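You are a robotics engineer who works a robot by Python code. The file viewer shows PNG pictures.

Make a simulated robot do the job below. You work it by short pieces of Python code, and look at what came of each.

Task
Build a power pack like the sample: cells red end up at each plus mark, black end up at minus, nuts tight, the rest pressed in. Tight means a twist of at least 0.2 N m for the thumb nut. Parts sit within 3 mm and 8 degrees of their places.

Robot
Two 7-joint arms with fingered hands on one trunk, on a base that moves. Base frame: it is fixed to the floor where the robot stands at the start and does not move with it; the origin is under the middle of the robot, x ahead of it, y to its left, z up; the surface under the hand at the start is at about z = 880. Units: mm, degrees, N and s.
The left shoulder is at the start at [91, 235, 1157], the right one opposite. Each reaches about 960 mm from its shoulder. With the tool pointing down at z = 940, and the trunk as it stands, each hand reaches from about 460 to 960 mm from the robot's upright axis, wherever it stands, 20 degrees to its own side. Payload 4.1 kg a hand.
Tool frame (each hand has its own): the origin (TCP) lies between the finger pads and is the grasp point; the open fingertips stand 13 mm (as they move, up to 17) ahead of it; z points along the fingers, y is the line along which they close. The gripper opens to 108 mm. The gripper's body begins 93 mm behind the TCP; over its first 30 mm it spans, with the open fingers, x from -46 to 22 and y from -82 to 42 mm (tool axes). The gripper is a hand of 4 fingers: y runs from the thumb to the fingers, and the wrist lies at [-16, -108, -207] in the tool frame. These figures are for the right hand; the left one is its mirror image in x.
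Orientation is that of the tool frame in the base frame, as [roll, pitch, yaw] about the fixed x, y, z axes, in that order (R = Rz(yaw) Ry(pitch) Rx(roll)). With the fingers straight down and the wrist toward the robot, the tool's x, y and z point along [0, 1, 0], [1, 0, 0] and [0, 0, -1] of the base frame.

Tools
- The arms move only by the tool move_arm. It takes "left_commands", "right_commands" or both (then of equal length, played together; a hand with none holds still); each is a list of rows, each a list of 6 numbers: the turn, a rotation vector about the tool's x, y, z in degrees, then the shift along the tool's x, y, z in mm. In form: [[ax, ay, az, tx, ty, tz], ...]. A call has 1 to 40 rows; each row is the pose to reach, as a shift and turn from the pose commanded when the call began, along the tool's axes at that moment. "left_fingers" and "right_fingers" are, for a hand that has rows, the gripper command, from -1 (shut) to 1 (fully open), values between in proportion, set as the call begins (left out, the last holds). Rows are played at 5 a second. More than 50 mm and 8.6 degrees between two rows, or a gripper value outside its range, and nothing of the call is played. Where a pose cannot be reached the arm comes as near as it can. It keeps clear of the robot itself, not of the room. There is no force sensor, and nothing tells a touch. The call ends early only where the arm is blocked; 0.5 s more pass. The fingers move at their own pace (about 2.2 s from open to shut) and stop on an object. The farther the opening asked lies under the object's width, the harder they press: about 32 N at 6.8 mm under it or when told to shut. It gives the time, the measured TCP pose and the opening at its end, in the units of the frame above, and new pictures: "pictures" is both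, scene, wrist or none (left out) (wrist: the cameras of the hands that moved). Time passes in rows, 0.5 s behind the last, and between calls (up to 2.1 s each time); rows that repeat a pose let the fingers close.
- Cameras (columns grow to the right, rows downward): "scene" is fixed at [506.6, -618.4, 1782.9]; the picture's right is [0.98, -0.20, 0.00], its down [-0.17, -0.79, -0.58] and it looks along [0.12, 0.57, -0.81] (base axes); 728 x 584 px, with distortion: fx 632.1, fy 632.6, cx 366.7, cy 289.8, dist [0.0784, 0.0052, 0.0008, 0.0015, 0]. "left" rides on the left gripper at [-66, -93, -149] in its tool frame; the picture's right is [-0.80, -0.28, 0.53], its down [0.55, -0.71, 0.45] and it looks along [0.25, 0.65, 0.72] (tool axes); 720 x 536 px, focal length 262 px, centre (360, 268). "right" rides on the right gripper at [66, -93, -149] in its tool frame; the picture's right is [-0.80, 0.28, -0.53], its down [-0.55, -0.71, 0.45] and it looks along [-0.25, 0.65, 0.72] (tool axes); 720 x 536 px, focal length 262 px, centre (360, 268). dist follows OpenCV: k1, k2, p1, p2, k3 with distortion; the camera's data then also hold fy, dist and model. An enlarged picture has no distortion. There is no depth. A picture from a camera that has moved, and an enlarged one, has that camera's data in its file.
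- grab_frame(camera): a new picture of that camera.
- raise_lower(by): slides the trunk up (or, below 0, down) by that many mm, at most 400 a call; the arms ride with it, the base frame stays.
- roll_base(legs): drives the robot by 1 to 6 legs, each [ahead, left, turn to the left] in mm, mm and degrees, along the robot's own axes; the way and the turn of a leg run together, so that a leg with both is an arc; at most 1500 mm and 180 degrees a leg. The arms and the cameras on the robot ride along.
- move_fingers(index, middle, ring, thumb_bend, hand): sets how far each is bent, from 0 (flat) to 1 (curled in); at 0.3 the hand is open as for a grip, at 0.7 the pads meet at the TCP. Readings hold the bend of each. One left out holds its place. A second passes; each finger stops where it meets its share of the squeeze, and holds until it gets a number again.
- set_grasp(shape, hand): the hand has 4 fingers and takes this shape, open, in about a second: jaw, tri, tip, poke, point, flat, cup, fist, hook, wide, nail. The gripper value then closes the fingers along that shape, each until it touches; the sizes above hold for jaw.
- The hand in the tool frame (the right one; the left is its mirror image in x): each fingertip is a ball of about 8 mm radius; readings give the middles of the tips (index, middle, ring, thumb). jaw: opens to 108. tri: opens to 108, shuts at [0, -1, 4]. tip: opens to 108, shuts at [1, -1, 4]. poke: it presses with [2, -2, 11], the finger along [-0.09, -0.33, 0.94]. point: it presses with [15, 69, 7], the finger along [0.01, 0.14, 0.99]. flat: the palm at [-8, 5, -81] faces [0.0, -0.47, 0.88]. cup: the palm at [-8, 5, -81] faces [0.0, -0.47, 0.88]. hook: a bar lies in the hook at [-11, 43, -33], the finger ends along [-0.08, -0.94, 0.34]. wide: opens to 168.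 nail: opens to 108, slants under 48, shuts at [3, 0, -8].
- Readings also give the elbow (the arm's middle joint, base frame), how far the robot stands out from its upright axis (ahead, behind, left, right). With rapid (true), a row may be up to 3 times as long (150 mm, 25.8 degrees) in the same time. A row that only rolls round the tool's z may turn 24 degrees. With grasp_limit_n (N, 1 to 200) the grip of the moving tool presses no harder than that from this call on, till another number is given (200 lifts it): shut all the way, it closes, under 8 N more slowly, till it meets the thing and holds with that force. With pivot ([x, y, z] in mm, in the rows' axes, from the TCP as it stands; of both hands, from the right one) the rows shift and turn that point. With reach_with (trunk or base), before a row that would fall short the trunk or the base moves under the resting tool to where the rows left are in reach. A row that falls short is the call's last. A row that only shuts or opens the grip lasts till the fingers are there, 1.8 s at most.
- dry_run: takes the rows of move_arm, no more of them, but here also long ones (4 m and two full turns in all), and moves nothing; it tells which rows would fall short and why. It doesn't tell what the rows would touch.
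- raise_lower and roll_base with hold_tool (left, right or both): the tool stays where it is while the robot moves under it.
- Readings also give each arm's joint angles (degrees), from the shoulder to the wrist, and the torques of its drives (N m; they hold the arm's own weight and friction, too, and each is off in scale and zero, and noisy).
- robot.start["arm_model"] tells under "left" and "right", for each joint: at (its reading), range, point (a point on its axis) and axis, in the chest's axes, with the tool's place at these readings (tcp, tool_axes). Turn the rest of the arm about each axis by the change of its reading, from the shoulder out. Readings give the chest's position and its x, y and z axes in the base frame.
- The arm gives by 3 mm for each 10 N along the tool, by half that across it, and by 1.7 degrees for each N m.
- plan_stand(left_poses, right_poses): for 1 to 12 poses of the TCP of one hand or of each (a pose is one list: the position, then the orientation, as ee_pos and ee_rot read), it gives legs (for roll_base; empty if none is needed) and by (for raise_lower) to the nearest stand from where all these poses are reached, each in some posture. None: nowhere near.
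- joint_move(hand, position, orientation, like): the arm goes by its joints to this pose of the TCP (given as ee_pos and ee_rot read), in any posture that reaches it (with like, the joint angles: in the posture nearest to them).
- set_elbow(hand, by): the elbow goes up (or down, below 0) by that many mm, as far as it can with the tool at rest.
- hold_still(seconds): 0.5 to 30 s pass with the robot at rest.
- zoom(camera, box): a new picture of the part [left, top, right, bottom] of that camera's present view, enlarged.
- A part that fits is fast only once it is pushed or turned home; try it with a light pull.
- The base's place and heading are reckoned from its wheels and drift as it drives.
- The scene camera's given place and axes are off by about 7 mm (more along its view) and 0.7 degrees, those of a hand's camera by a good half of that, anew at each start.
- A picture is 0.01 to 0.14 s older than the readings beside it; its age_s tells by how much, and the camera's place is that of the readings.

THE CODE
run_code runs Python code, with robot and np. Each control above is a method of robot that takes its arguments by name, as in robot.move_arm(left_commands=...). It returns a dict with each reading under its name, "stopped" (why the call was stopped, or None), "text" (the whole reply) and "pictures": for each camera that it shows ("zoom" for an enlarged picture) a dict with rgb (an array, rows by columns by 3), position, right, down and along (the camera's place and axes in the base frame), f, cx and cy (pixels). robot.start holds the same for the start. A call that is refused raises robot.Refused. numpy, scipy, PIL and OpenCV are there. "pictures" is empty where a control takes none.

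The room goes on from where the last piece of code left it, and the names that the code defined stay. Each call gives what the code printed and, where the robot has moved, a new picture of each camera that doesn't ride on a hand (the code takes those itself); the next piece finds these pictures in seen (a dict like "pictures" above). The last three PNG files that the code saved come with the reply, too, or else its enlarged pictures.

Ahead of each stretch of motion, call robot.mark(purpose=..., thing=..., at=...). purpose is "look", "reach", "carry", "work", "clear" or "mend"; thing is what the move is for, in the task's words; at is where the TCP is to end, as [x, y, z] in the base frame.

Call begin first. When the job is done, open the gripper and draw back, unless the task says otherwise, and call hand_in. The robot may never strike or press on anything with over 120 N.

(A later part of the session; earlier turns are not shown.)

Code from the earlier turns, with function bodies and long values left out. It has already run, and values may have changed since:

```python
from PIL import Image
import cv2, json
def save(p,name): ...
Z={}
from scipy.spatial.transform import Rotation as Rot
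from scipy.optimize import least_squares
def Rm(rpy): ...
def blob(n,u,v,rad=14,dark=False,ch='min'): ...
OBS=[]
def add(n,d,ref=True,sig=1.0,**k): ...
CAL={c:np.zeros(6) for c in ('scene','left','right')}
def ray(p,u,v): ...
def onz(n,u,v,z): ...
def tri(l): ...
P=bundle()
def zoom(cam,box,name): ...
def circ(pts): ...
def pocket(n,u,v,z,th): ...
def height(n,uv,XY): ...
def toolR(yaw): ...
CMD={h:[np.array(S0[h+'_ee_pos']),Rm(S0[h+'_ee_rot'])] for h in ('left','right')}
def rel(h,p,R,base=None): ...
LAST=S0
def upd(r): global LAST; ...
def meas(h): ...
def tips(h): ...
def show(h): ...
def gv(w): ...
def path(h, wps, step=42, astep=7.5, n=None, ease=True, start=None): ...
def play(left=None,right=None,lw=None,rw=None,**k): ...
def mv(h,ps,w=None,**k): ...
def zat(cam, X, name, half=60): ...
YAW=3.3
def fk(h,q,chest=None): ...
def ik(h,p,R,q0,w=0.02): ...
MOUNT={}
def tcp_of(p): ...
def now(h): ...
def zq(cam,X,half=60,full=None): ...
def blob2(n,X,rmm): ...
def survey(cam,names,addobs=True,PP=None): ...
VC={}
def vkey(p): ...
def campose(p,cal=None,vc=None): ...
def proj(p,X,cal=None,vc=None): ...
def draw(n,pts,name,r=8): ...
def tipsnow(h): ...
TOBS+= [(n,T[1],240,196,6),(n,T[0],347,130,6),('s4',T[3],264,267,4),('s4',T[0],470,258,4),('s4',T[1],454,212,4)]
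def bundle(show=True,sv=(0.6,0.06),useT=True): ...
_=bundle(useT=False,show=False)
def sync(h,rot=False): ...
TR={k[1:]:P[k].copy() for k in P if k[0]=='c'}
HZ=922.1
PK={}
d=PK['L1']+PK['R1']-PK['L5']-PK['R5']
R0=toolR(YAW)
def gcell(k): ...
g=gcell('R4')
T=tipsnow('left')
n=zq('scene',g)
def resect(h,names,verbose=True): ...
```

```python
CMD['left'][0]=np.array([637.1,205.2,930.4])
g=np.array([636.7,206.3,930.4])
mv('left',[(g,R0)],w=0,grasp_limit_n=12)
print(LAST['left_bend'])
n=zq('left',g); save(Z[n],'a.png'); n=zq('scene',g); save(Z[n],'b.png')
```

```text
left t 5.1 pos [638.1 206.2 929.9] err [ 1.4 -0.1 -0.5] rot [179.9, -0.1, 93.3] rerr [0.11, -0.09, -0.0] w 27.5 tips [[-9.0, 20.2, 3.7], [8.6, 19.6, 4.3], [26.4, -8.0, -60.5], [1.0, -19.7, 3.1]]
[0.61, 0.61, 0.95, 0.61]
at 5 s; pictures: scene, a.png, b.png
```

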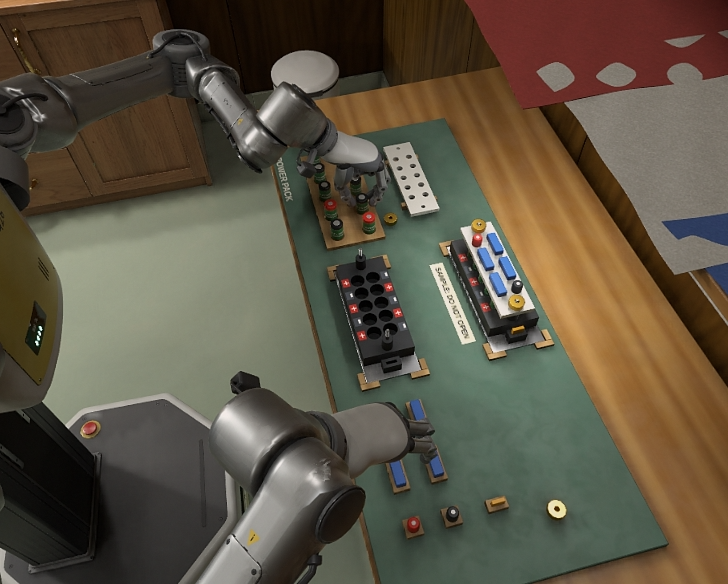

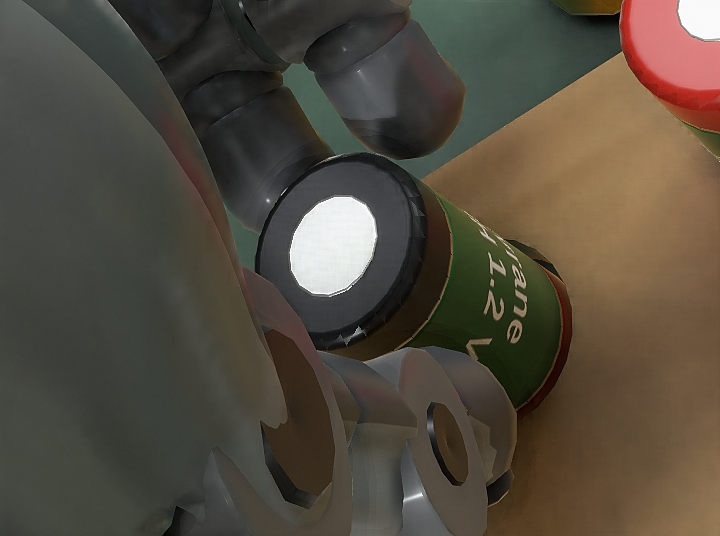

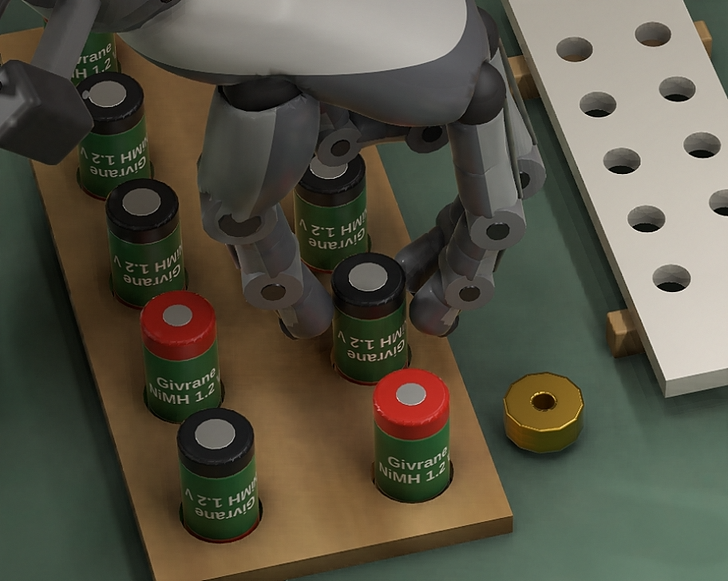

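```python
n=zq('left',g); save(Z[n],'a.png'); n=zq('scene',g); save(Z[n],'b.png')
resect('left',['cL1','cL2','cL3','cL4','cL5','cR1','cR5','mR1','mR2','sL1','sL3','sL5','sRed'])
```

```text
resect ['cL1', 'cL2', 'cL3', 'cL4', 'cL5', 'cR1', 'cR5', 'mR1', 'sL1', 'sL3', 'sRed'] corr [0.4, 0.89, -0.92, 0.11, -0.03, 0.04] rms 0.21 tcp [637.5 206.  929.6] [179.95, -0.09, 93.29] given [638.5 206.2 929.4]
at 5 s; pictures: a.png, b.png
```

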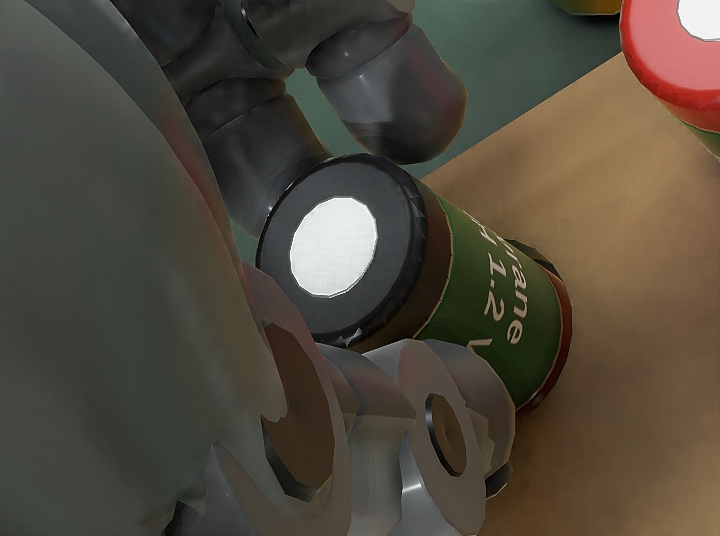

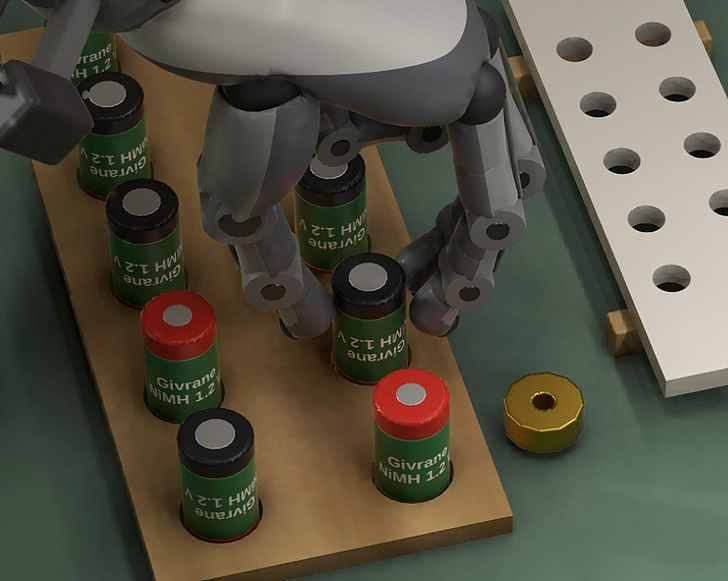

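```python
robot.mark(purpose='carry',thing='cell, black end up',at=[622,28.8,945])
up=g+[0,0,45]
mv('left',[(g,R0)]*3+[(g+[0,0,4],R0),(g+[0,0,14],R0),(g+[0,0,32],R0),(up,R0)])
print(LAST['left_bend'])
n=zq('left',up); save(Z[n],'a.png'); n=zq('scene',up); save(Z[n],'b.png')
```

```text
left t 7.2 pos [638.5 208.5 973.7] err [ 1.8  2.2 -1.7] rot [179.9, 0.0, 93.3] rerr [0.01, -0.1, -0.0] w 16.6 tips [[-8.9, 14.0, 4.6], [8.5, 16.9, 4.9], [26.5, -5.1, -70.3], [-0.7, -15.9, 3.0]]
[0.66, 0.63, 1.0, 0.64]
at 7 s; pictures: scene, a.png, b.png
```

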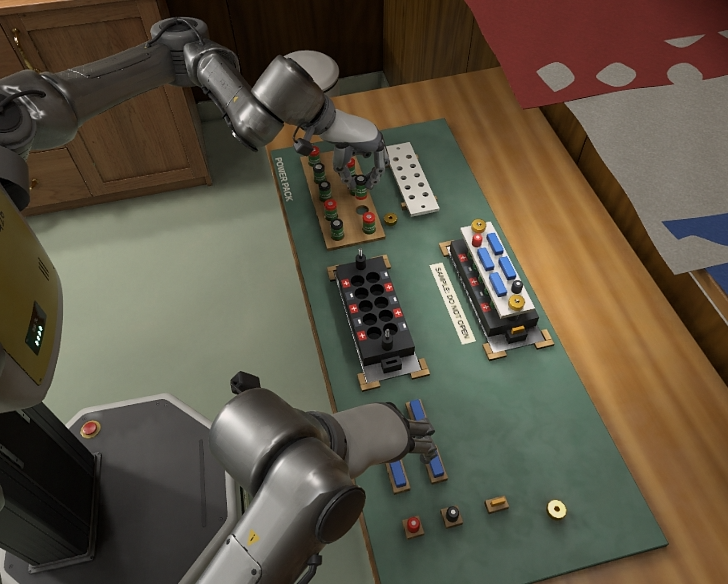

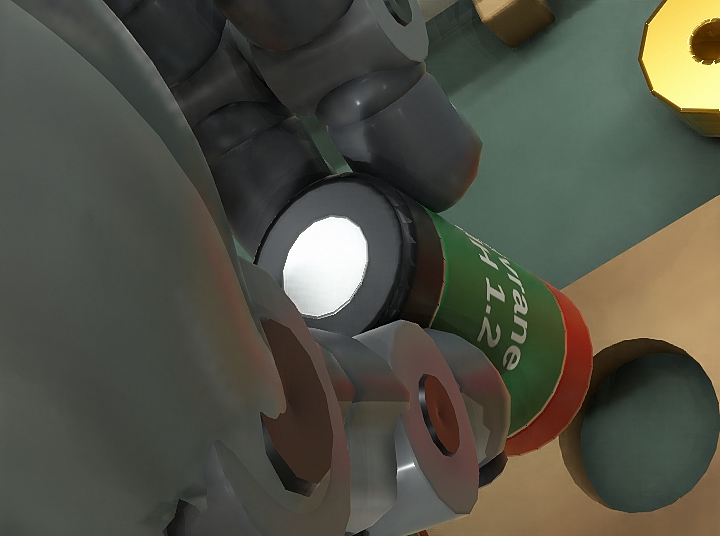

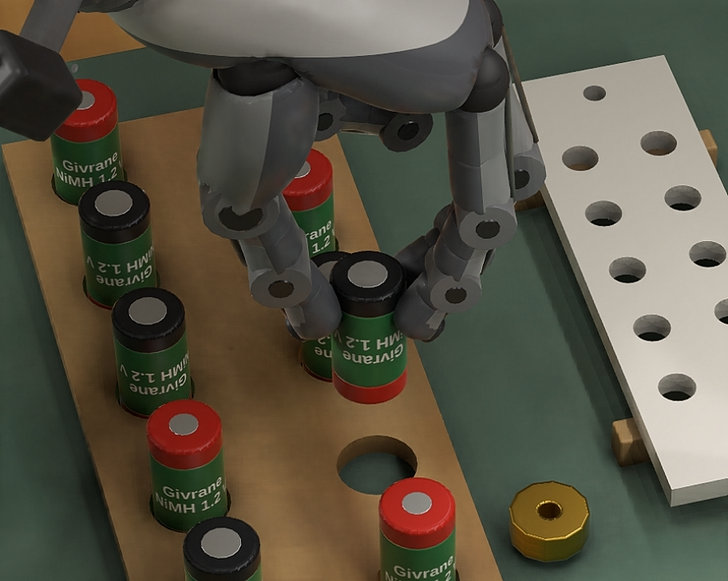

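```python
from scipy.ndimage import map_coordinates
def greenmap(n):
    p=Z[n]
    if 'gm' not in p:
        im=cv2.GaussianBlur(p['rgb'].astype(np.float32),(0,0),0.8); r,g,b=im[...,0],im[...,1],im[...,2]
        p['gm']=(g-np.maximum(r,b))/(g+12)
    return p['gm']
CELL=dict(r=11.4,b1=8.0,b2=35.5,L=43.5)
def axes(t):
    a=np.array([t[0],t[1],-1.]); a/=np.linalg.norm(a); e1=np.cross([0,1,0],-a); e1/=np.linalg.norm(e1); return a,e1,np.cross(-a,e1)
def cell_pts(n,x,C):
    top=x[:3]; a,e1,e2=axes(x[3:5]); o,_=campose(Z[n]); v=o-top; ph=np.arctan2(v@e2,v@e1); al=np.arccos(C['r']/np.hypot(v@e1,v@e2))
    X=[];Y=[]
    def rad(t): return np.cos(t)*e1+np.sin(t)*e2
    for s,sg in ((C['b1'],1),(C['b2'],-1)):
        for t in np.linspace(-al*.85,al*.85,17):
            q=top+a*s+C['r']*rad(ph+t); X.append(q); Y.append((q+a*sg*.5,q+np.cross(a,rad(ph+t))*.5))
    for sg in (1,-1):
        for s in np.linspace(C['b1']+2,C['b2']-2,14):
            q=top+a*s+C['r']*rad(ph+sg*al); X.append(q); Y.append((q-.5*rad(ph+sg*al),q+.5*a))
    X=np.array(X);Y=np.array(Y); u=proj(Z[n],X); inn=proj(Z[n],Y[:,0])-u; tg=proj(Z[n],Y[:,1])-u
    nr=np.c_[-tg[:,1],tg[:,0]]; nr/=np.linalg.norm(nr,axis=1)[:,None]; nr*=np.sign((nr*inn).sum(1))[:,None]
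    return u,nr,Z[n]['f']/np.linalg.norm(v)
def fit_cell(pics,top0,tilt0=(0,0),disc=True,free=False,fixtilt=False,area=None,out=None,C0=None):
    C=dict(C0 or CELL); x=np.r_[top0,tilt0].astype(float); x0=x.copy()
    for win in (4,2.5,1.5,0.8):
        ob=[];db=[]
        for n in pics:
            u,nr,sc=cell_pts(n,x,C); k=int(win*sc)+2; s=np.arange(-k-6,k+6.1,.5); q=u[:,None]+s[None,:,None]*nr[:,None]
            pr=map_coordinates(greenmap(n),[q[...,1],q[...,0]],order=1,cval=np.nan)
            gr=pr[:,4:]-pr[:,:-4]; ss=s[2:-2]; sco=np.nan_to_num(gr*(pr[:,4:]>0.18)*np.exp(-(ss/k)**2/1.5)*(np.abs(ss)<=k))
            j=sco.argmax(1); ok=sco.max(1)>0.07
            ob.append((n,ok,u+ss[j][:,None]*nr,nr,sc))
            if disc:
                b=blob2(n,x[:3],7.0)
                if b is not None and (area is None or abs(b[2]/area-1)<0.09): db.append((n,b[0],sc))
        def f(y):
            Cc=dict(C,r=y[5],b1=y[6],b2=y[7]) if free else C
            r=[(y[:3]-x0[:3])/4,(y[3:5]-x0[3:5])/(1e-4 if fixtilt else .15)]
            for n,ok,tg,nr,sc in ob: r.append(((cell_pts(n,y,Cc)[0]-tg)*nr).sum(1)[ok]/sc/0.25)
            for n,uv,sc in db: r.append((proj(Z[n],y[:3])-uv)/sc/0.08)
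            return np.concatenate(r)
        s=least_squares(f,np.r_[x,[C['r'],C['b1'],C['b2']]] if free else x,loss='cauchy',f_scale=win*1.2,x_scale='jac'); x=s.x[:5]
        if free: C.update(r=s.x[5],b1=s.x[6],b2=s.x[7])
    a,_,_=axes(x[3:5]); bot=x[:3]+a*C['L']
    print('cell top',x[:3],'bottom',bot,'tilt',np.degrees(x[3:5]),'edges',[int(o[1].sum()) for o in ob],'discs',len(db),'med',round(float(np.median(np.abs(s.fun[5:])))*.25,2),C if free else '')
    if out:
        ims=[]
        for n,ok,tg,nr,sc in ob:
            im=Z[n]['rgb'].copy(); u=cell_pts(n,x,C)[0]
            for a_,k in zip(u,ok): cv2.circle(im,tuple(np.round(a_).astype(int)),1,(255,255,0) if k else (255,0,255),-1)
            c=proj(Z[n],(x[:3]+bot)/2).astype(int); h=int(sc*34); im=cv2.copyMakeBorder(im,h,h,h,h,cv2.BORDER_CONSTANT)[c[1]:c[1]+2*h,c[0]:c[0]+2*h]
            ims.append(cv2.resize(im,(480,480),interpolation=cv2.INTER_CUBIC))
        Image.fromarray(np.hstack(ims)).save(out)
    return x[:3],bot,C
LM=['cL1','cL2','cL3','cL4','cL5','cR1','cR5','mR1','mR2','sL1','sL3','sL5','sRed']
pt,Rt=resect('left',LM)
a=[zq('left',P['cL4']-[0,0,20]),zq('scene',P['cL4']-[0,0,20])]
_=fit_cell(a,P['cL4'],free=True,fixtilt=True)
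a=[zq('left',pt-[0,0,15]),zq('scene',pt-[0,0,15])]
top,bot,C=fit_cell(a,pt+[0,0,6],free=True,area=111,out='a.png')
print('in tool',Rt.T@(top-pt),Rt.T@(bot-pt))
```

```text
resect ['cL1', 'cL2', 'cL3', 'cL4', 'cL5', 'cR1', 'cR5', 'mR1', 'mR2', 'sL1', 'sL3', 'sL5', 'sRed'] corr [-0.71, 0.73, -0.12, 0.03, 0.0, 0.03] rms 0.1 tcp [637.1 208.3 973.4] [179.97, -0.08, 93.3] given [637.5 207.4 973.3]
cell top [577.4 203.5 935.1] bottom [577.4 203.5 891.6] tilt [-0.  0.] edges [21, 30] discs 2 med 0.13 {'r': np.float64(12.185922942970668), 'b1': np.float64(7.132798132515307), 'b2': np.float64(34.390335221510995), 'L': 43.5}
code22:23: RuntimeWarning: invalid value encountered in divide
  nr=np.c_[-tg[:,1],tg[:,0]]; nr/=np.linalg.norm(nr,axis=1)[:,None]; nr*=np.sign((nr*inn).sum(1))[:,None]
code22:13: RuntimeWarning: invalid value encountered in arccos
  top=x[:3]; a,e1,e2=axes(x[3:5]); o,_=campose(Z[n]); v=o-top; ph=np.arctan2(v@e2,v@e1); al=np.arccos(C['r']/np.hypot(v@e1,v@e2))
cell top [636.8 209.6 980. ] bottom [636.4 208.5 936.5] tilt [-0.5 -1.5] edges [33, 32] discs 1 med 0.1 {'r': np.float64(11.206239981062538), 'b1': np.float64(6.821253618870428), 'b2': np.float64(35.1346238366542), 'L': 43.5}
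in tool [ 1.3 -0.3 -6.5] [ 0.2 -0.7 36.9]
at 7 s; pictures: a.png
```

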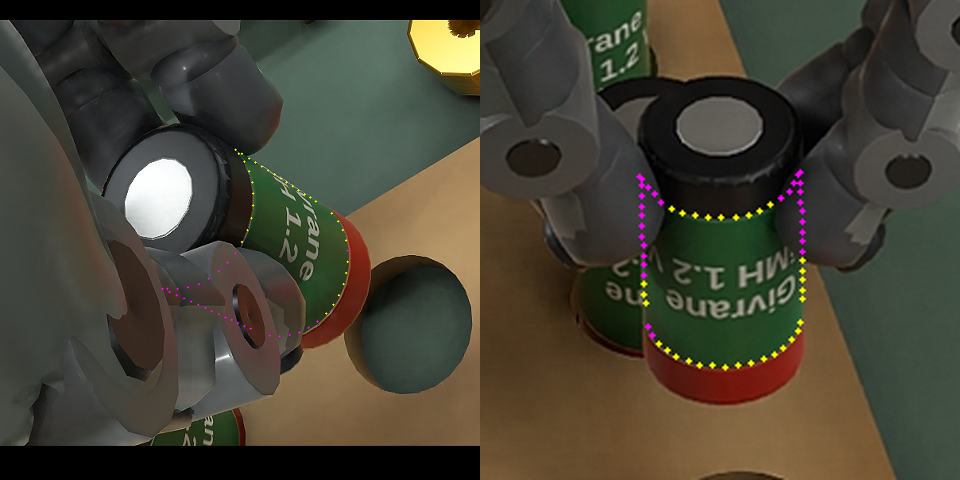

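```python
import warnings; warnings.filterwarnings('ignore')
CELL.update(r=11.35,b1=7.0,b2=35.4,L=43.3)
def spline(h,wps,step=45,astep=7.5,tail=True):
    # smooth path: corners rounded by Chaikin cuts
    pts=[CMD[h]]+[(np.array(p,float),R) for p,R in wps]
    def mix(a,b,f): return (a[0]+f*(b[0]-a[0]),a[1]@Rot.from_rotvec(f*Rot.from_matrix(a[1].T@b[1]).as_rotvec()).as_matrix())
    out=[]
    for i in range(1,len(pts)-1):
        a,b,c=pts[i-1:i+2]; la,lc=np.linalg.norm(b[0]-a[0]),np.linalg.norm(c[0]-b[0]); r=min(22,la*.45,lc*.45)
        s,e=mix(b,a,r/max(la,1e-6)),mix(b,c,r/max(lc,1e-6))
        for f in np.linspace(0,1,6): out.append(mix(mix(s,b,f),mix(b,e,f),f))
    out.append(pts[-1]); ps=path(h,out,step=step,astep=astep)
    if tail and len(ps)>1: ps=ps[:-1]+[mix(ps[-2],ps[-1],.8),ps[-1]]
    return ps
tgt=np.r_[PK['R1'],HZ+4]; hov=tgt-R0@np.array([0.2,-0.7,36.9])
robot.mark(purpose='carry',thing='cell, black end up',at=(hov-[0,0,23]).tolist())
mv('left',spline('left',[([636,200,1015],R0),(hov*[1,1,0]+[0,0,1015],R0),(hov,R0)]))
HM=['mL1','mL2','mL3','mL4','mL5','mR2','mR3','mR4','mR5','sL1','sL3','sL5','cL5','cL4']
pt,Rt=resect('left',HM)
a=[zq(c,pt-[0,0,15]) for c in ('left','scene','right')]; a=[x for x in a if x]
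top,bot,_=fit_cell(a,pt+Rt@np.array([1.3,-.3,-6.5]),area=111,out='a.png')
print('in tool',Rt.T@(top-pt),Rt.T@(bot-pt),'off',bot-tgt)
save(Z[a[0]],'b.png'); save(Z[a[1]],'c.png')
```

```text
left t 9.2 pos [623.9  27.5 963.4] err [ 1.2 -1.1  0.4] rot [179.9, -0.1, 93.3] rerr [0.11, -0.09, -0.0] w 16.6 tips [[-10.6, 14.6, 4.9], [9.3, 17.2, 4.7], [27.1, -3.5, -70.3], [-0.7, -15.9, 3.0]]
resect ['mL1', 'mL2', 'mL3', 'mL4', 'mL5', 'mR2', 'mR3', 'mR4', 'mR5', 'sL1', 'sL3', 'sL5', 'cL5', 'cL4'] corr [0.76, 1.11, 0.5, 0.04, -0.09, -0.03] rms 0.59 tcp [624.   26.7 961.7] [179.89, -0.17, 93.28] given [624.5  26.5 962.8]
cell top [622.7  24.9 972.9] bottom [622.8  25.  929.6] tilt [0.1 0.1] edges [15, 29, 34] discs 1 med 0.15 
in tool [ -1.7  -1.3 -11.2] [-1.8 -1.3 32.1] off [ 0.8 -3.8  3.5]
at 9 s; pictures: scene, a.png, b.png, c.png
```

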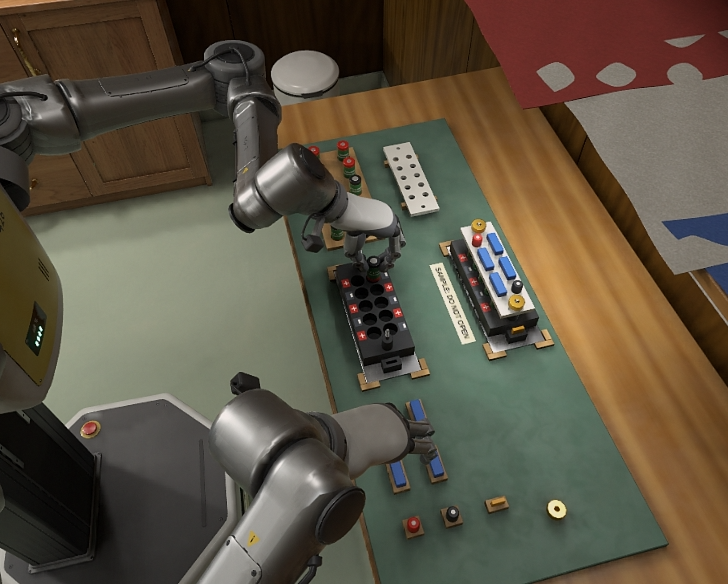

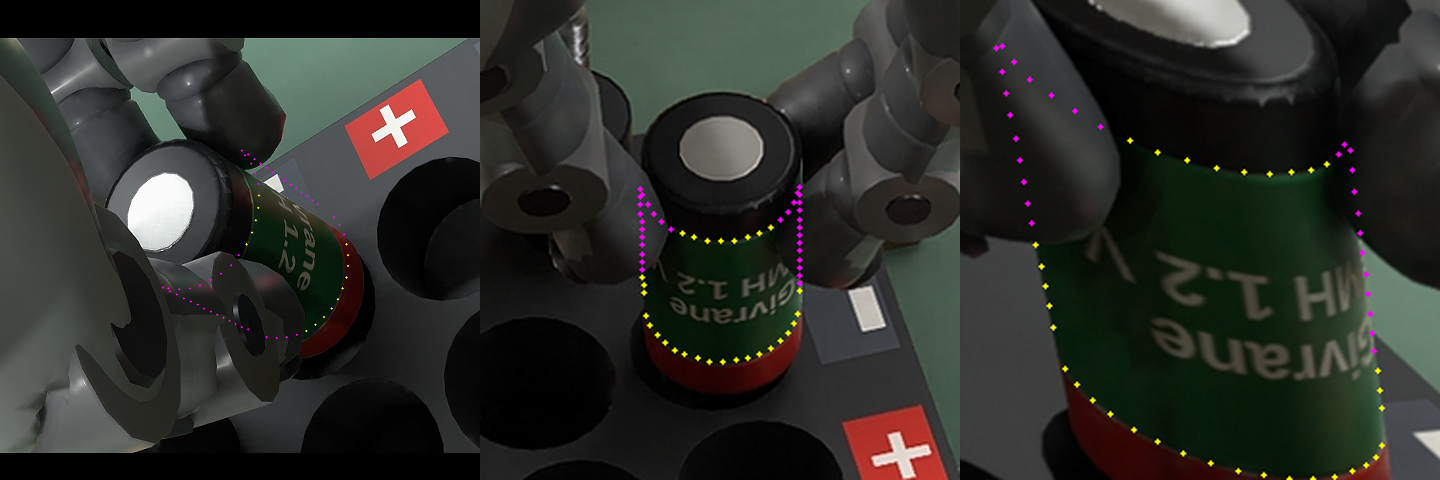

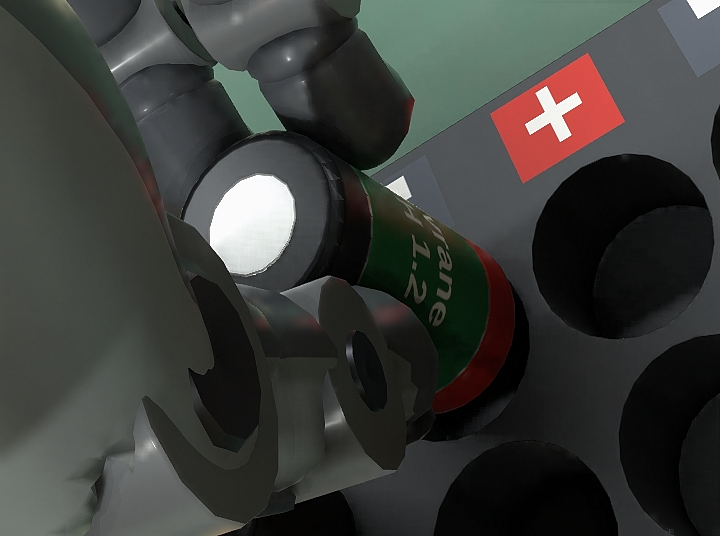

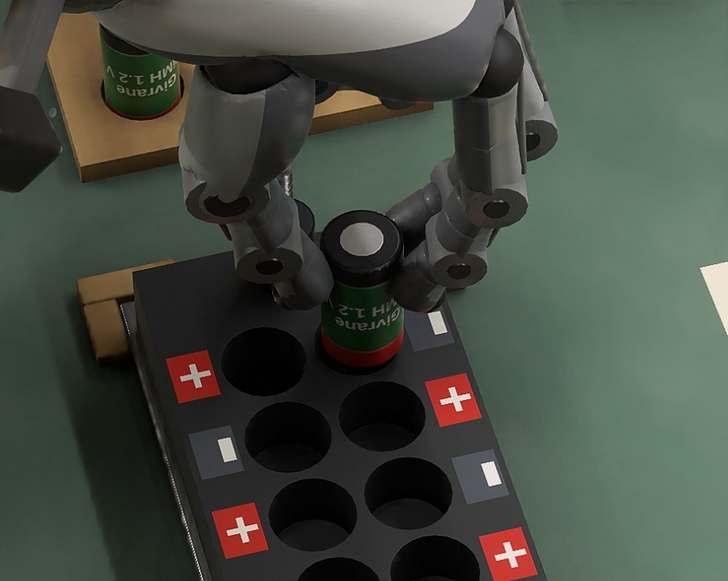

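```python
resect('right',['mL1','mL2','mL3','mL4','mL5','mR2','mR3','mR4','sL1','sL3','sL5','sRed','sBlk'])
for pics in (a[:2],a):
    top,bot,_=fit_cell(pics,pt+Rt@np.array([1.3,-.3,-6.5]),area=111,out='a.png')
    print('in tool',Rt.T@(top-pt),Rt.T@(bot-pt),'off',bot-tgt)
_=survey('left',HM,addobs=False)
def rim(n,c,z=None,r0=11.95,out=None):
    # pocket rim by edge search
    z=HZ if z is None else z; p=Z[n]; g=cv2.GaussianBlur(p['rgb'].astype(np.float32).mean(2),(0,0),0.9); c=np.array(c[:2],float)
    for it in range(2):
        th=np.linspace(0,2*np.pi,72,endpoint=False); rr=np.arange(r0-2.2,r0+1.6,.05)
        X=np.zeros((72,len(rr),3)); X[...,0]=c[0]+np.cos(th)[:,None]*rr; X[...,1]=c[1]+np.sin(th)[:,None]*rr; X[...,2]=z
        q=proj(p,X); pr=map_coordinates(g,[q[...,1],q[...,0]],order=1,mode='nearest'); gr=pr[:,6:]-pr[:,:-6]; j=gr.argmax(1); ok=gr.max(1)>4
        pts=X[np.arange(72),j+3,:2][ok]
        s=least_squares(lambda y:np.linalg.norm(pts-y[:2],axis=1)-y[2],np.r_[c,r0],loss='cauchy',f_scale=.15); c=s.x[:2]
    return s.x,ok.sum(),np.median(np.abs(s.fun))
for k in ('L1','L2','R2','R3','L3'):
    print(k,PK[k],[np.round(rim(zq(c,np.r_[PK[k],HZ]),PK[k])[0],2).tolist() for c in ('scene','left','right')])
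```

```text
resect ['mL1', 'mL2', 'mL3', 'mL4', 'mL5', 'mR2', 'mR3', 'mR4', 'sL1', 'sL3', 'sL5', 'sRed', 'sBlk'] corr [-1.29, 1.01, 0.64, 0.02, 0.04, -0.08] rms 0.15 tcp [ 543.  -330.8 1050.8] [-179.91, 0.03, 104.73] given [ 543.6 -330.9 1052.3]
cell top [623.6  28.1 968.4] bottom [623.4  27.7 925.1] tilt [-0.3 -0.5] edges [22, 31] discs 1 med 0.03 
in tool [ 1.5 -0.3 -6.7] [ 1.  -0.6 36.5] off [ 1.4 -1.  -1. ]
cell top [623.4  28.  968.7] bottom [623.4  27.7 925.4] tilt [ 0.  -0.4] edges [24, 31, 34] discs 1 med 0.04 
in tool [ 1.3 -0.5 -7. ] [ 0.9 -0.6 36.3] off [ 1.4 -1.1 -0.7]
left mL1 d [0. 0. 0.] area 28
left mL2 d [ 0. -0. -0.] area 29
left mL3 d [-0.  -0.1  0. ] area 28
left mL4 d [-0.  -0.1 -0. ] area 29
left mL5 d [-0.  -0.1 -0. ] area 28
left mR2 d [-0.   0.1  0. ] area 28
left mR3 d [-0.   0.1  0. ] area 29
left mR4 d [-0.1  0.2  0. ] area 28
left mR5 d [ 0.  -0.1  0. ] area 29
left sL1 d [0.1 0.1 0. ] area 28
left sL3 d [ 0.1  0.1 -0. ] area 28
left sL5 d [-0.   0.2  0. ] area 28
left cL5 d [ 0.1 -0.  -0. ] area 113
left cL4 d [0.1 0.  0. ] area 65
L1 [595.   27.2] [[594.96, 27.03, 12.08], [595.01, 27.11, 12.12], [595.03, 27.11, 12.06]]
L2 [596.7   0. ] [[596.67, -0.02, 12.11], [596.66, 0.07, 12.14], [596.64, 0.02, 12.06]]
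R2 [623.6   1.7] [[623.67, 1.6, 12.09], [623.62, 1.75, 12.13], [623.66, 1.6, 12.03]]
R3 [625.3 -25.3] [[625.38, -25.55, 12.11], [625.26, -25.22, 12.13], [625.28, -25.5, 12.05]]
L3 [598.2 -27. ] [[598.37, -27.17, 12.09], [598.3, -26.92, 12.13], [598.29, -27.16, 12.06]]
at 9 s; pictures: a.png
```

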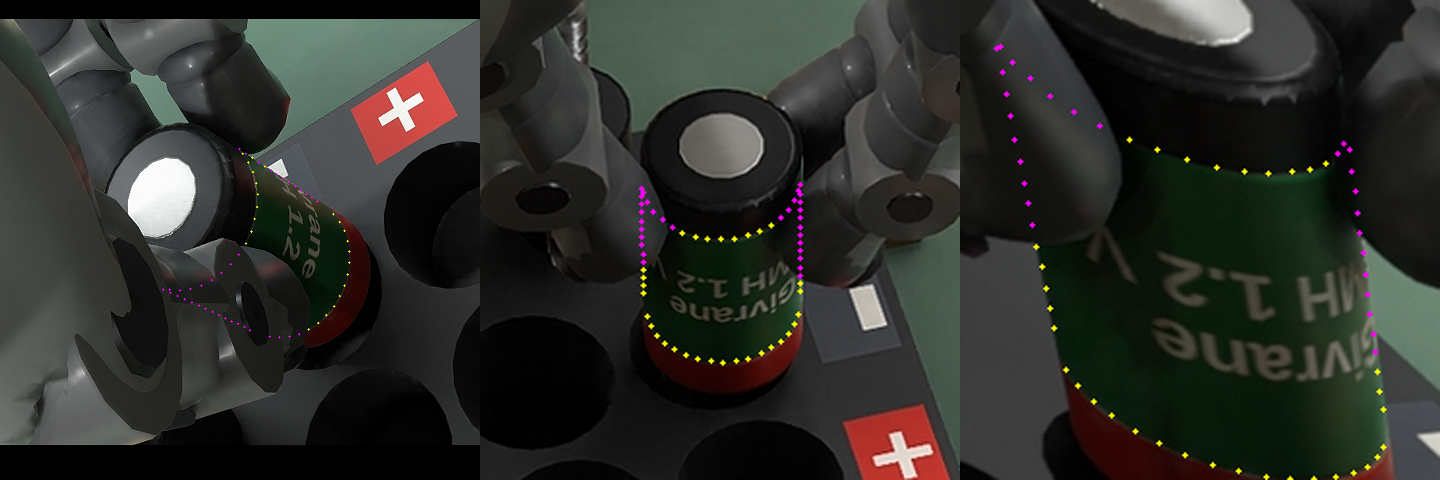

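```python
c=CMD['left'][0]+[-1.4,0.95,0]
mv('left',[(c-[0,0,d],R0) for d in (0.5,1.5,3.5,7,12,17,21)])
pt,Rt=resect('left',HM)
a=[zq(c,pt-[0,0,5]) for c in ('left','scene')]
top,bot,_=fit_cell(a,pt+Rt@np.array([1.4,-.3,-6.7]),area=111,out='a.png')
print('in tool',Rt.T@(top-pt),Rt.T@(bot-pt),'off',bot-tgt)
```

```text
left t 11.2 pos [623.5  28.1 942.2] err [ 2.2 -1.5  0.2] rot [179.9, -0.1, 93.3] rerr [0.11, -0.09, -0.0] w 17.7 tips [[-10.6, 14.6, 4.9], [9.3, 17.2, 4.7], [27.1, -3.5, -70.3], [-0.7, -15.9, 3.0]]
resect ['mL1', 'mL2', 'mL3', 'mL4', 'mL5', 'mR2', 'mR3', 'mR4', 'mR5', 'sL1', 'sL3', 'sL5', 'cL5', 'cL4'] corr [0.86, 0.87, 1.0, 0.08, -0.09, 0.01] rms 0.69 tcp [622.2  29.  940. ] [179.82, -0.16, 93.31] given [622.1  28.8 941.3]
cell top [621.8  29.8 948.1] bottom [614.6  33.3 905.5] tilt [-9.7  4.8] edges [15, 17] discs 1 med 0.22 
in tool [ 0.8 -0.3 -8.1] [ 4.7 -7.4 34.4] off [ -7.4   4.6 -20.6]
at 11 s; pictures: scene, a.png
```

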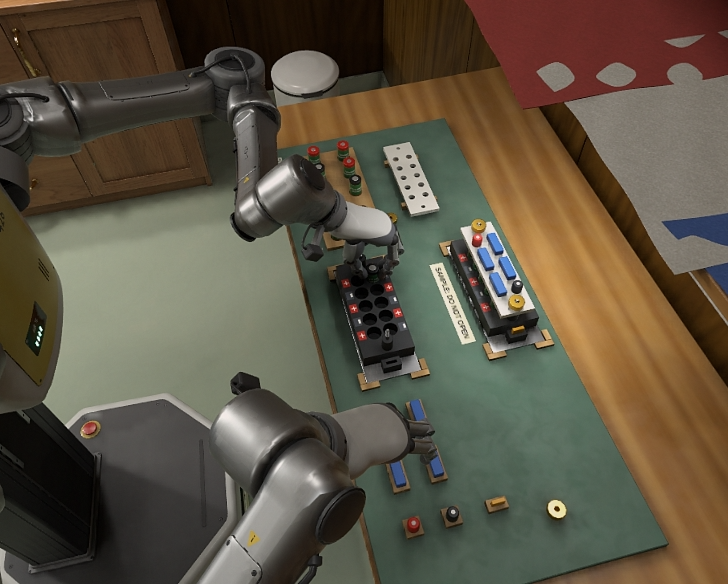

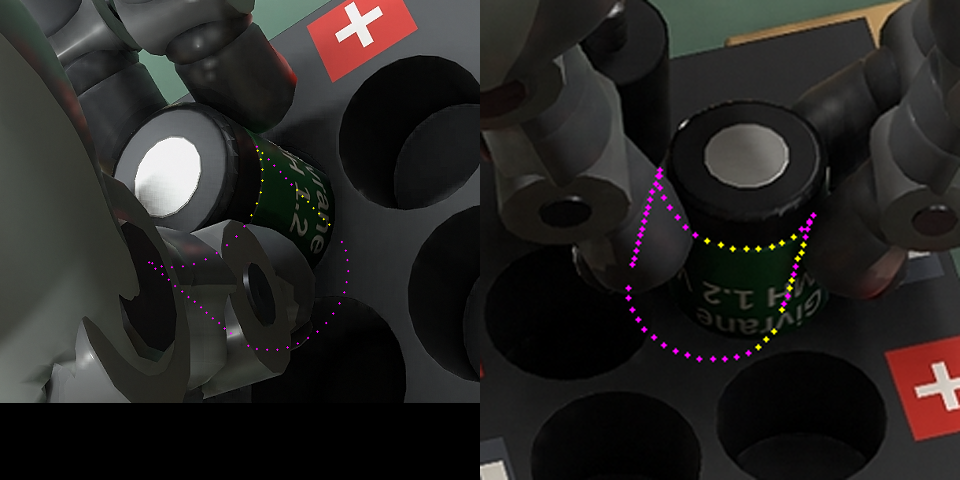

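```python
OFFT=np.array([0.8,-0.3,-0.8]); OFFH=np.array([1.2,-1.3,-1.4])
LEFT_IN_TRAY=set(TR)-{'R4'}
def tray_marks(skip): return ['c'+k for k in sorted(LEFT_IN_TRAY) if k!=skip]+['mR1','mR2','mR3','mL1','sL1','sL3','sL5','sRed']
def gpose(k,shallow): return np.r_[TR[k][:2],TR[k][2]-(1.7 if shallow else 5.0)]-R0@np.array([0.7,0.0,0])
def fetch(k,shallow,colour,rise=(0,0.5,3,12)):
    g=gpose(k,shallow); c=CMD['left'][0].copy(); robot.mark(purpose='reach',thing='cell, %s end up'%colour,at=g.tolist())
    pre=[(c+[0,0,d],R0) for d in rise]; sv=CMD['left']; CMD['left']=list(pre[-1]); t=g-OFFT
    ps=spline('left',[([c[0],c[1],1000],R0),([t[0],t[1],995],R0),(t+[0,0,12],R0)],tail=False); CMD['left']=sv
    mv('left',pre+ps+[(t+[0,0,3],R0),(t,R0)],w=37)
    pt,Rt=resect('left',tray_marks(k)); print('grasp error',pt-g)
    return g,pt
g,pt=fetch('R5',True,'red')
save(Z[zq('scene',np.r_[PK['R1'],940])],'a.png'); save(Z[zq('scene',g)],'b.png')
def celltop(k,z=945.5):
    X=np.r_[PK[k],z]; n=zq('scene',X); b=blob2(n,X,7.0); o,d=ray(Z[n],*b[0]); t=((X[:2]-o[:2])@d[:2])/(d[:2]@d[:2]); return o+t*d,round(b[2])
print(celltop('R1'),PK['R1'])
```

```text
left t 14.9 pos [639.7 157.2 935.8] err [-0.2  1.1  1.3] rot [179.9, -0.1, 93.3] rerr [0.11, -0.09, -0.0] w 37.4 tips [[-9.8, 25.9, 3.9], [10.8, 25.6, 4.2], [27.4, -7.4, -60.4], [2.0, -25.3, 2.7]]
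resect ['cL1', 'cL2', 'cL3', 'cL4', 'cL5', 'cR1', 'cR2', 'cR3', 'mR1', 'mR2', 'mR3', 'mL1', 'sL1', 'sL3', 'sL5', 'sRed'] corr [1.33, 0.45, -0.54, -0.0, -0.06, -0.0] rms 0.56 tcp [639.6 158.1 934.7] [179.92, -0.13, 93.3] given [640.5 159.  935.1]
grasp error [-1.1  2.3  1.1]
(array([621.4,  28.9, 945.1]), 113) [622.   28.8]
at 15 s; pictures: scene, a.png, b.png
```

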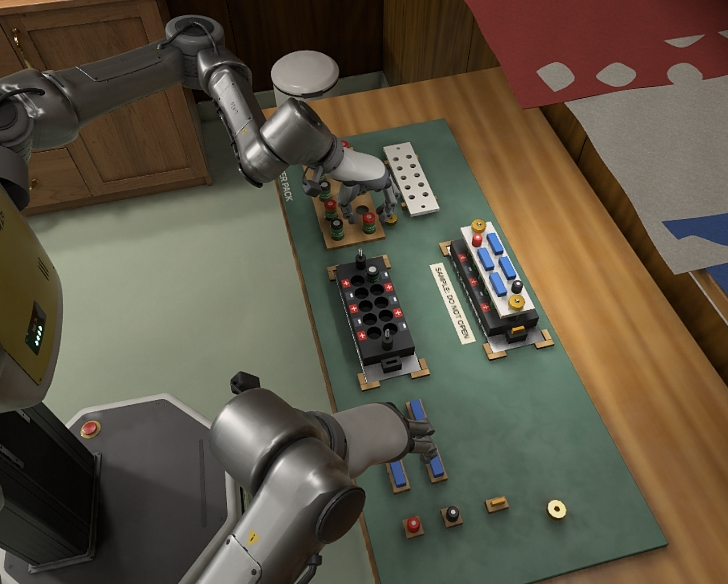

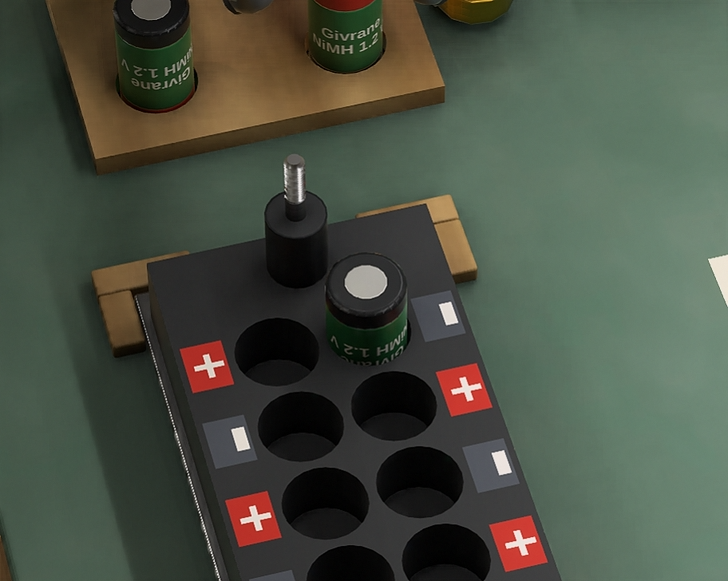

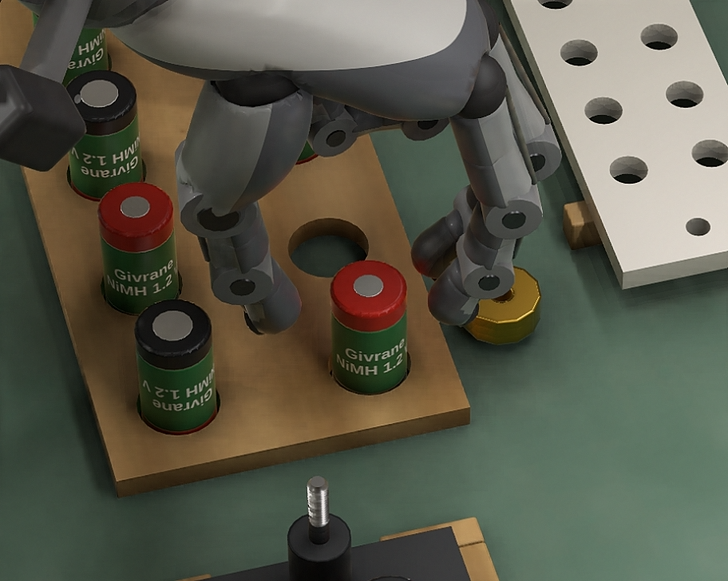

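```python
HM=['mL1','mL2','mL3','mL4','mL5','mR2','mR3','mR4','mR5','sL1','sL3','sL5','sRed']
def carry(k,pk,g,pt,colour,gap=4.5):
    c=CMD['left'][0]+0.8*(g-pt); LEFT_IN_TRAY.discard(k)
    inz=43.3-(TR[k][2]-g[2]); tgt=np.r_[PK[pk],HZ+gap]; hov=tgt-R0@np.array([0.8,-0.4,inz])-OFFH
    robot.mark(purpose='carry',thing='cell, %s end up'%colour,at=(hov-[0,0,20]).tolist())
    pre=[(c,R0)]*4+[(c+[0,0,3],R0),(c+[0,0,13],R0)]; sv=CMD['left']; CMD['left']=list(pre[-1]); zt=978+inz
    ps=spline('left',[([c[0],c[1],zt],R0),([hov[0],hov[1],zt],R0),(hov+[0,0,9],R0)],tail=False); CMD['left']=sv
    mv('left',pre+ps+[(hov+[0,0,2],R0),(hov,R0)],w=0,grasp_limit_n=12)
    return look(pk,inz,colour)
def look(pk,inz,colour):
    pt,Rt=resect('left',HM); print('arm offset',pt-CMD['left'][0]); resect('right',HM+['sBlk'],verbose=False)
    a=[zq(c,pt-[0,0,18]) for c in ('left','scene','right')]; a=[x for x in a if x]; ar=111 if colour=='black' else 63
    top,bot,_=fit_cell(a,pt+Rt@np.array([1,-.3,inz-43.3]),area=ar,out='a.png')
    print('in tool',Rt.T@(top-pt),Rt.T@(bot-pt),'off',bot-np.r_[PK[pk],HZ])
    return pt,top,bot
pt,top,bot=carry('R5','L1',g,pt,'red')
```

```text
left t 18.4 pos [597.6  25.1 970.1] err [ 3.3 -2.6  0.5] rot [179.9, -0.1, 93.3] rerr [0.11, -0.09, -0.0] w 0.2 tips [[-10.4, 3.8, 4.6], [9.1, 1.8, 2.8], [27.3, -7.4, -64.0], [-2.7, -3.5, 0.9]]
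resect ['mL1', 'mL2', 'mL3', 'mL4', 'mL5', 'mR2', 'mR3', 'mR4', 'mR5', 'sL1', 'sL3', 'sL5', 'sRed'] corr [0.74, 0.24, 0.17, 0.13, -0.0, -0.08] rms 0.44 tcp [596.2  24.9 968.3] [179.85, -0.13, 93.26] given [596.1  25.6 968.9]
arm offset [ 1.9 -2.7 -1.3]
cell top [591.4  28.1 961.1] bottom [603.1  30.6 919.4] tilt [16.   3.4] edges [4, 3, 5] discs 0 med 0.12 
in tool [ 3.4 -4.6  7.3] [ 5.2  7.1 48.9] off [ 8.1  3.5 -2.7]
at 18 s; pictures: scene, a.png
```

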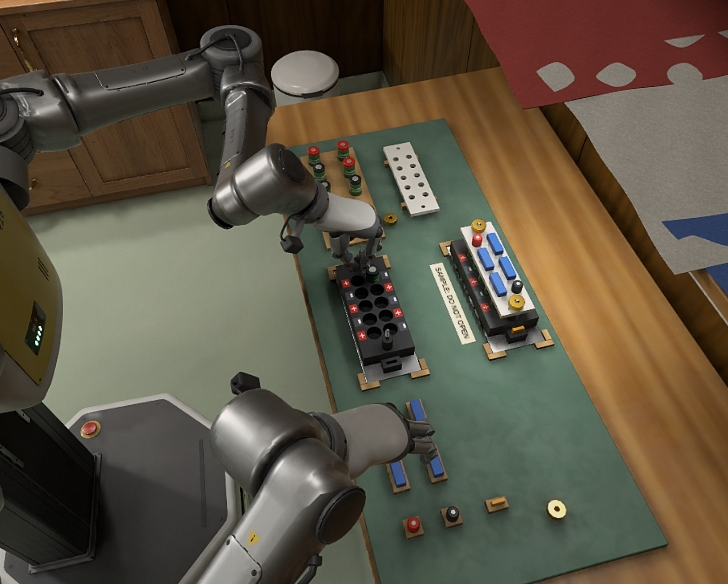

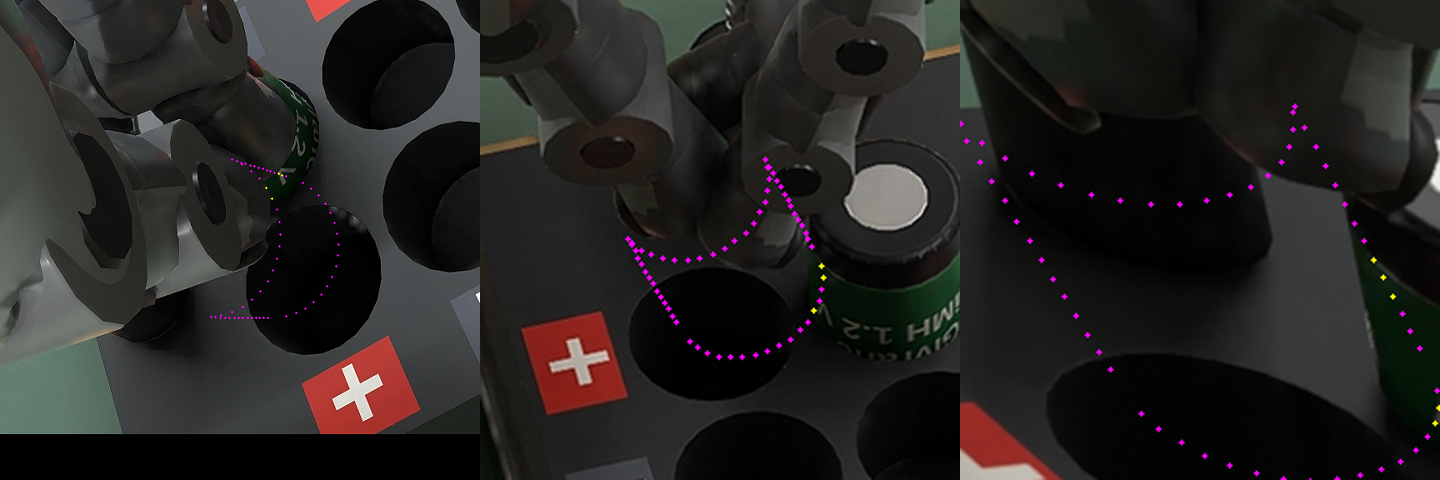

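```python
save(robot.grab_frame(camera='left')['pictures']['left'],'l.png')
save(Z[zq('scene',[640,156,915])],'a.png')
n=zq('right',[640,156,900]); 
if n: save(Z[n],'b.png')
```

```text
at 18 s; pictures: l.png, a.png, b.png
```

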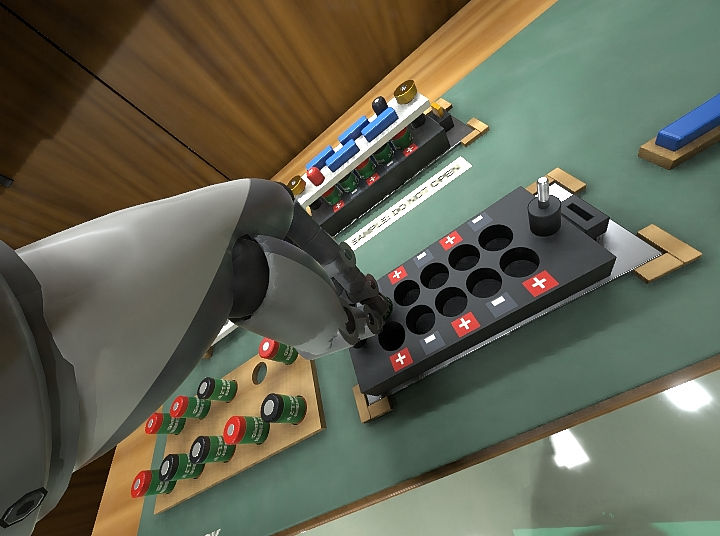

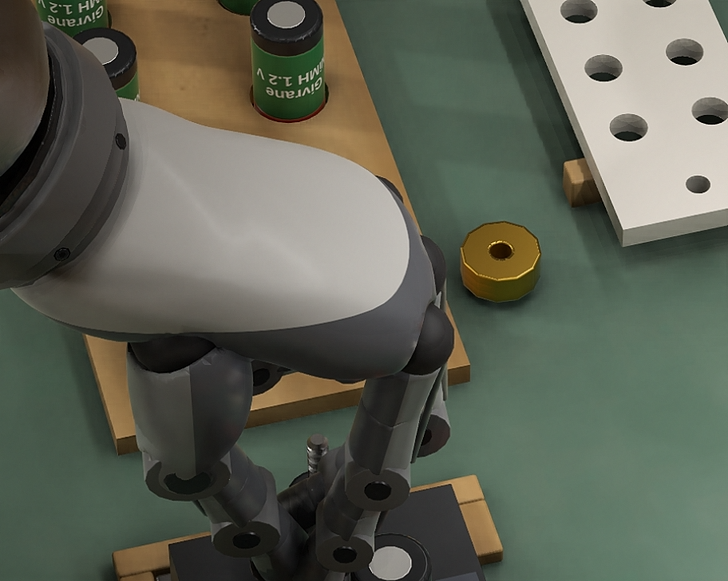

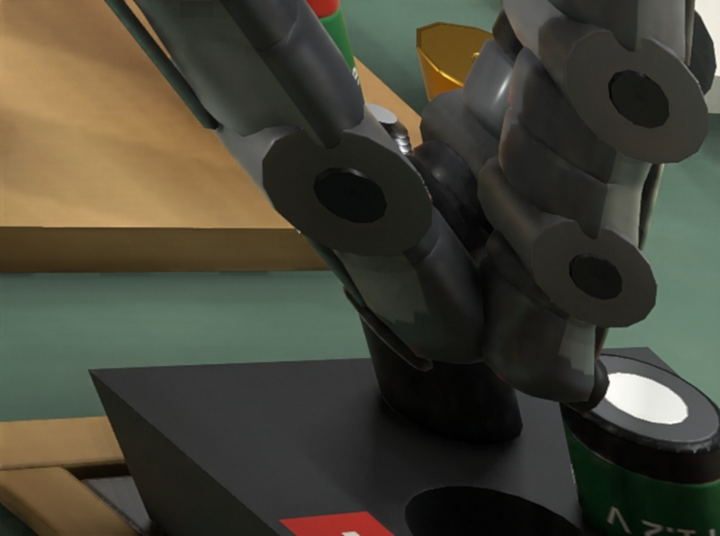

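```python
LEFT_IN_TRAY.add('R5')
OFFT=np.array([0.2,0.8,-0.2]); OFFH=np.array([1.5,-2.0,-1.4])
def gpose(k,shallow): return np.r_[TR[k][:2],TR[k][2]-(2.3 if shallow else 5.0)]-R0@np.array([0.7,0.0,0])
def fetch(k,shallow,colour,rise=(0,0.5,3,12),purpose='reach'):
    g=gpose(k,shallow); c=CMD['left'][0].copy(); robot.mark(purpose=purpose,thing='cell, %s end up'%colour,at=g.tolist())
    pre=[(c+[0,0,d],R0) for d in rise]; sv=CMD['left']; CMD['left']=list(pre[-1]); t=g-OFFT
    ps=spline('left',[([c[0],c[1],1000],R0),([t[0],t[1],995],R0),(t+[0,0,12],R0)],tail=False); CMD['left']=sv
    mv('left',pre+ps+[(t+[0,0,3],R0),(t,R0)],w=35)
    pt,Rt=resect('left',tray_marks(k)); 
    b=blob2(zq('scene',P['c'+k]),P['c'+k],7.0); print('cell seen',None if b is None else (b[1]-P['c'+k],round(b[2])),'grasp error',pt-g)
    return g,pt
def close(g,pt):
    c=CMD['left'][0]+0.8*(g-pt)
    mv('left',[(c,R0)]*5,w=0,grasp_limit_n=12)
    return LAST['left_gripper_width']
g,pt=fetch('R5',True,'red',rise=(6,),purpose='mend')
if np.abs(pt-g).max()<3.5:
    w=close(g,pt); pt,Rt=resect('left',tray_marks('R5')); print(pt-g)
    save(Z[zq('scene',g)],'a.png'); save(Z[zq('left',g)],'b.png')
```

```text
left t 20.5 pos [642.4 155.1 934.5] err [1.9 0.1 1.2] rot [179.9, 0.0, 93.3] rerr [0.01, -0.1, -0.0] w 35.3 tips [[-8.7, 25.1, 3.7], [10.4, 25.1, 4.6], [27.5, -7.9, -59.3], [2.4, -26.4, 3.0]]
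resect ['cL1', 'cL2', 'cL3', 'cL4', 'cL5', 'cR1', 'cR2', 'cR3', 'mR1', 'mR2', 'mR3', 'mL1', 'sL1', 'sL3', 'sL5', 'sRed'] corr [-0.07, 0.76, 0.62, -0.04, -0.12, -0.03] rms 0.42 tcp [641.6 155.1 933.8] [179.92, -0.12, 93.29] given [641.8 154.1 934.4]
cell seen (array([-0.5,  0.1, -0. ]), 64) grasp error [ 1.  -0.7  0.7]
left t 22.0 pos [639.8 154.7 934.1] err [ 0.1 -0.9  1.4] rot [179.9, -0.1, 93.3] rerr [0.11, -0.09, -0.0] w 15.8 tips [[-9.8, 11.8, 3.7], [9.3, 15.1, 4.2], [27.4, -7.1, -63.4], [0.5, -17.6, 2.7]]
resect ['cL1', 'cL2', 'cL3', 'cL4', 'cL5', 'cR1', 'cR2', 'cR3', 'mR1', 'mR2', 'mR3', 'mL1', 'sL1', 'sL3', 'sL5', 'sRed'] corr [0.91, 0.8, 0.65, -0.02, -0.11, 0.03] rms 0.42 tcp [641.  155.6 932.7] [179.93, -0.12, 93.3] given [641.3 155.4 933.9]
[ 0.3 -0.3 -0.4]
at 22 s; pictures: scene, a.png, b.png
```

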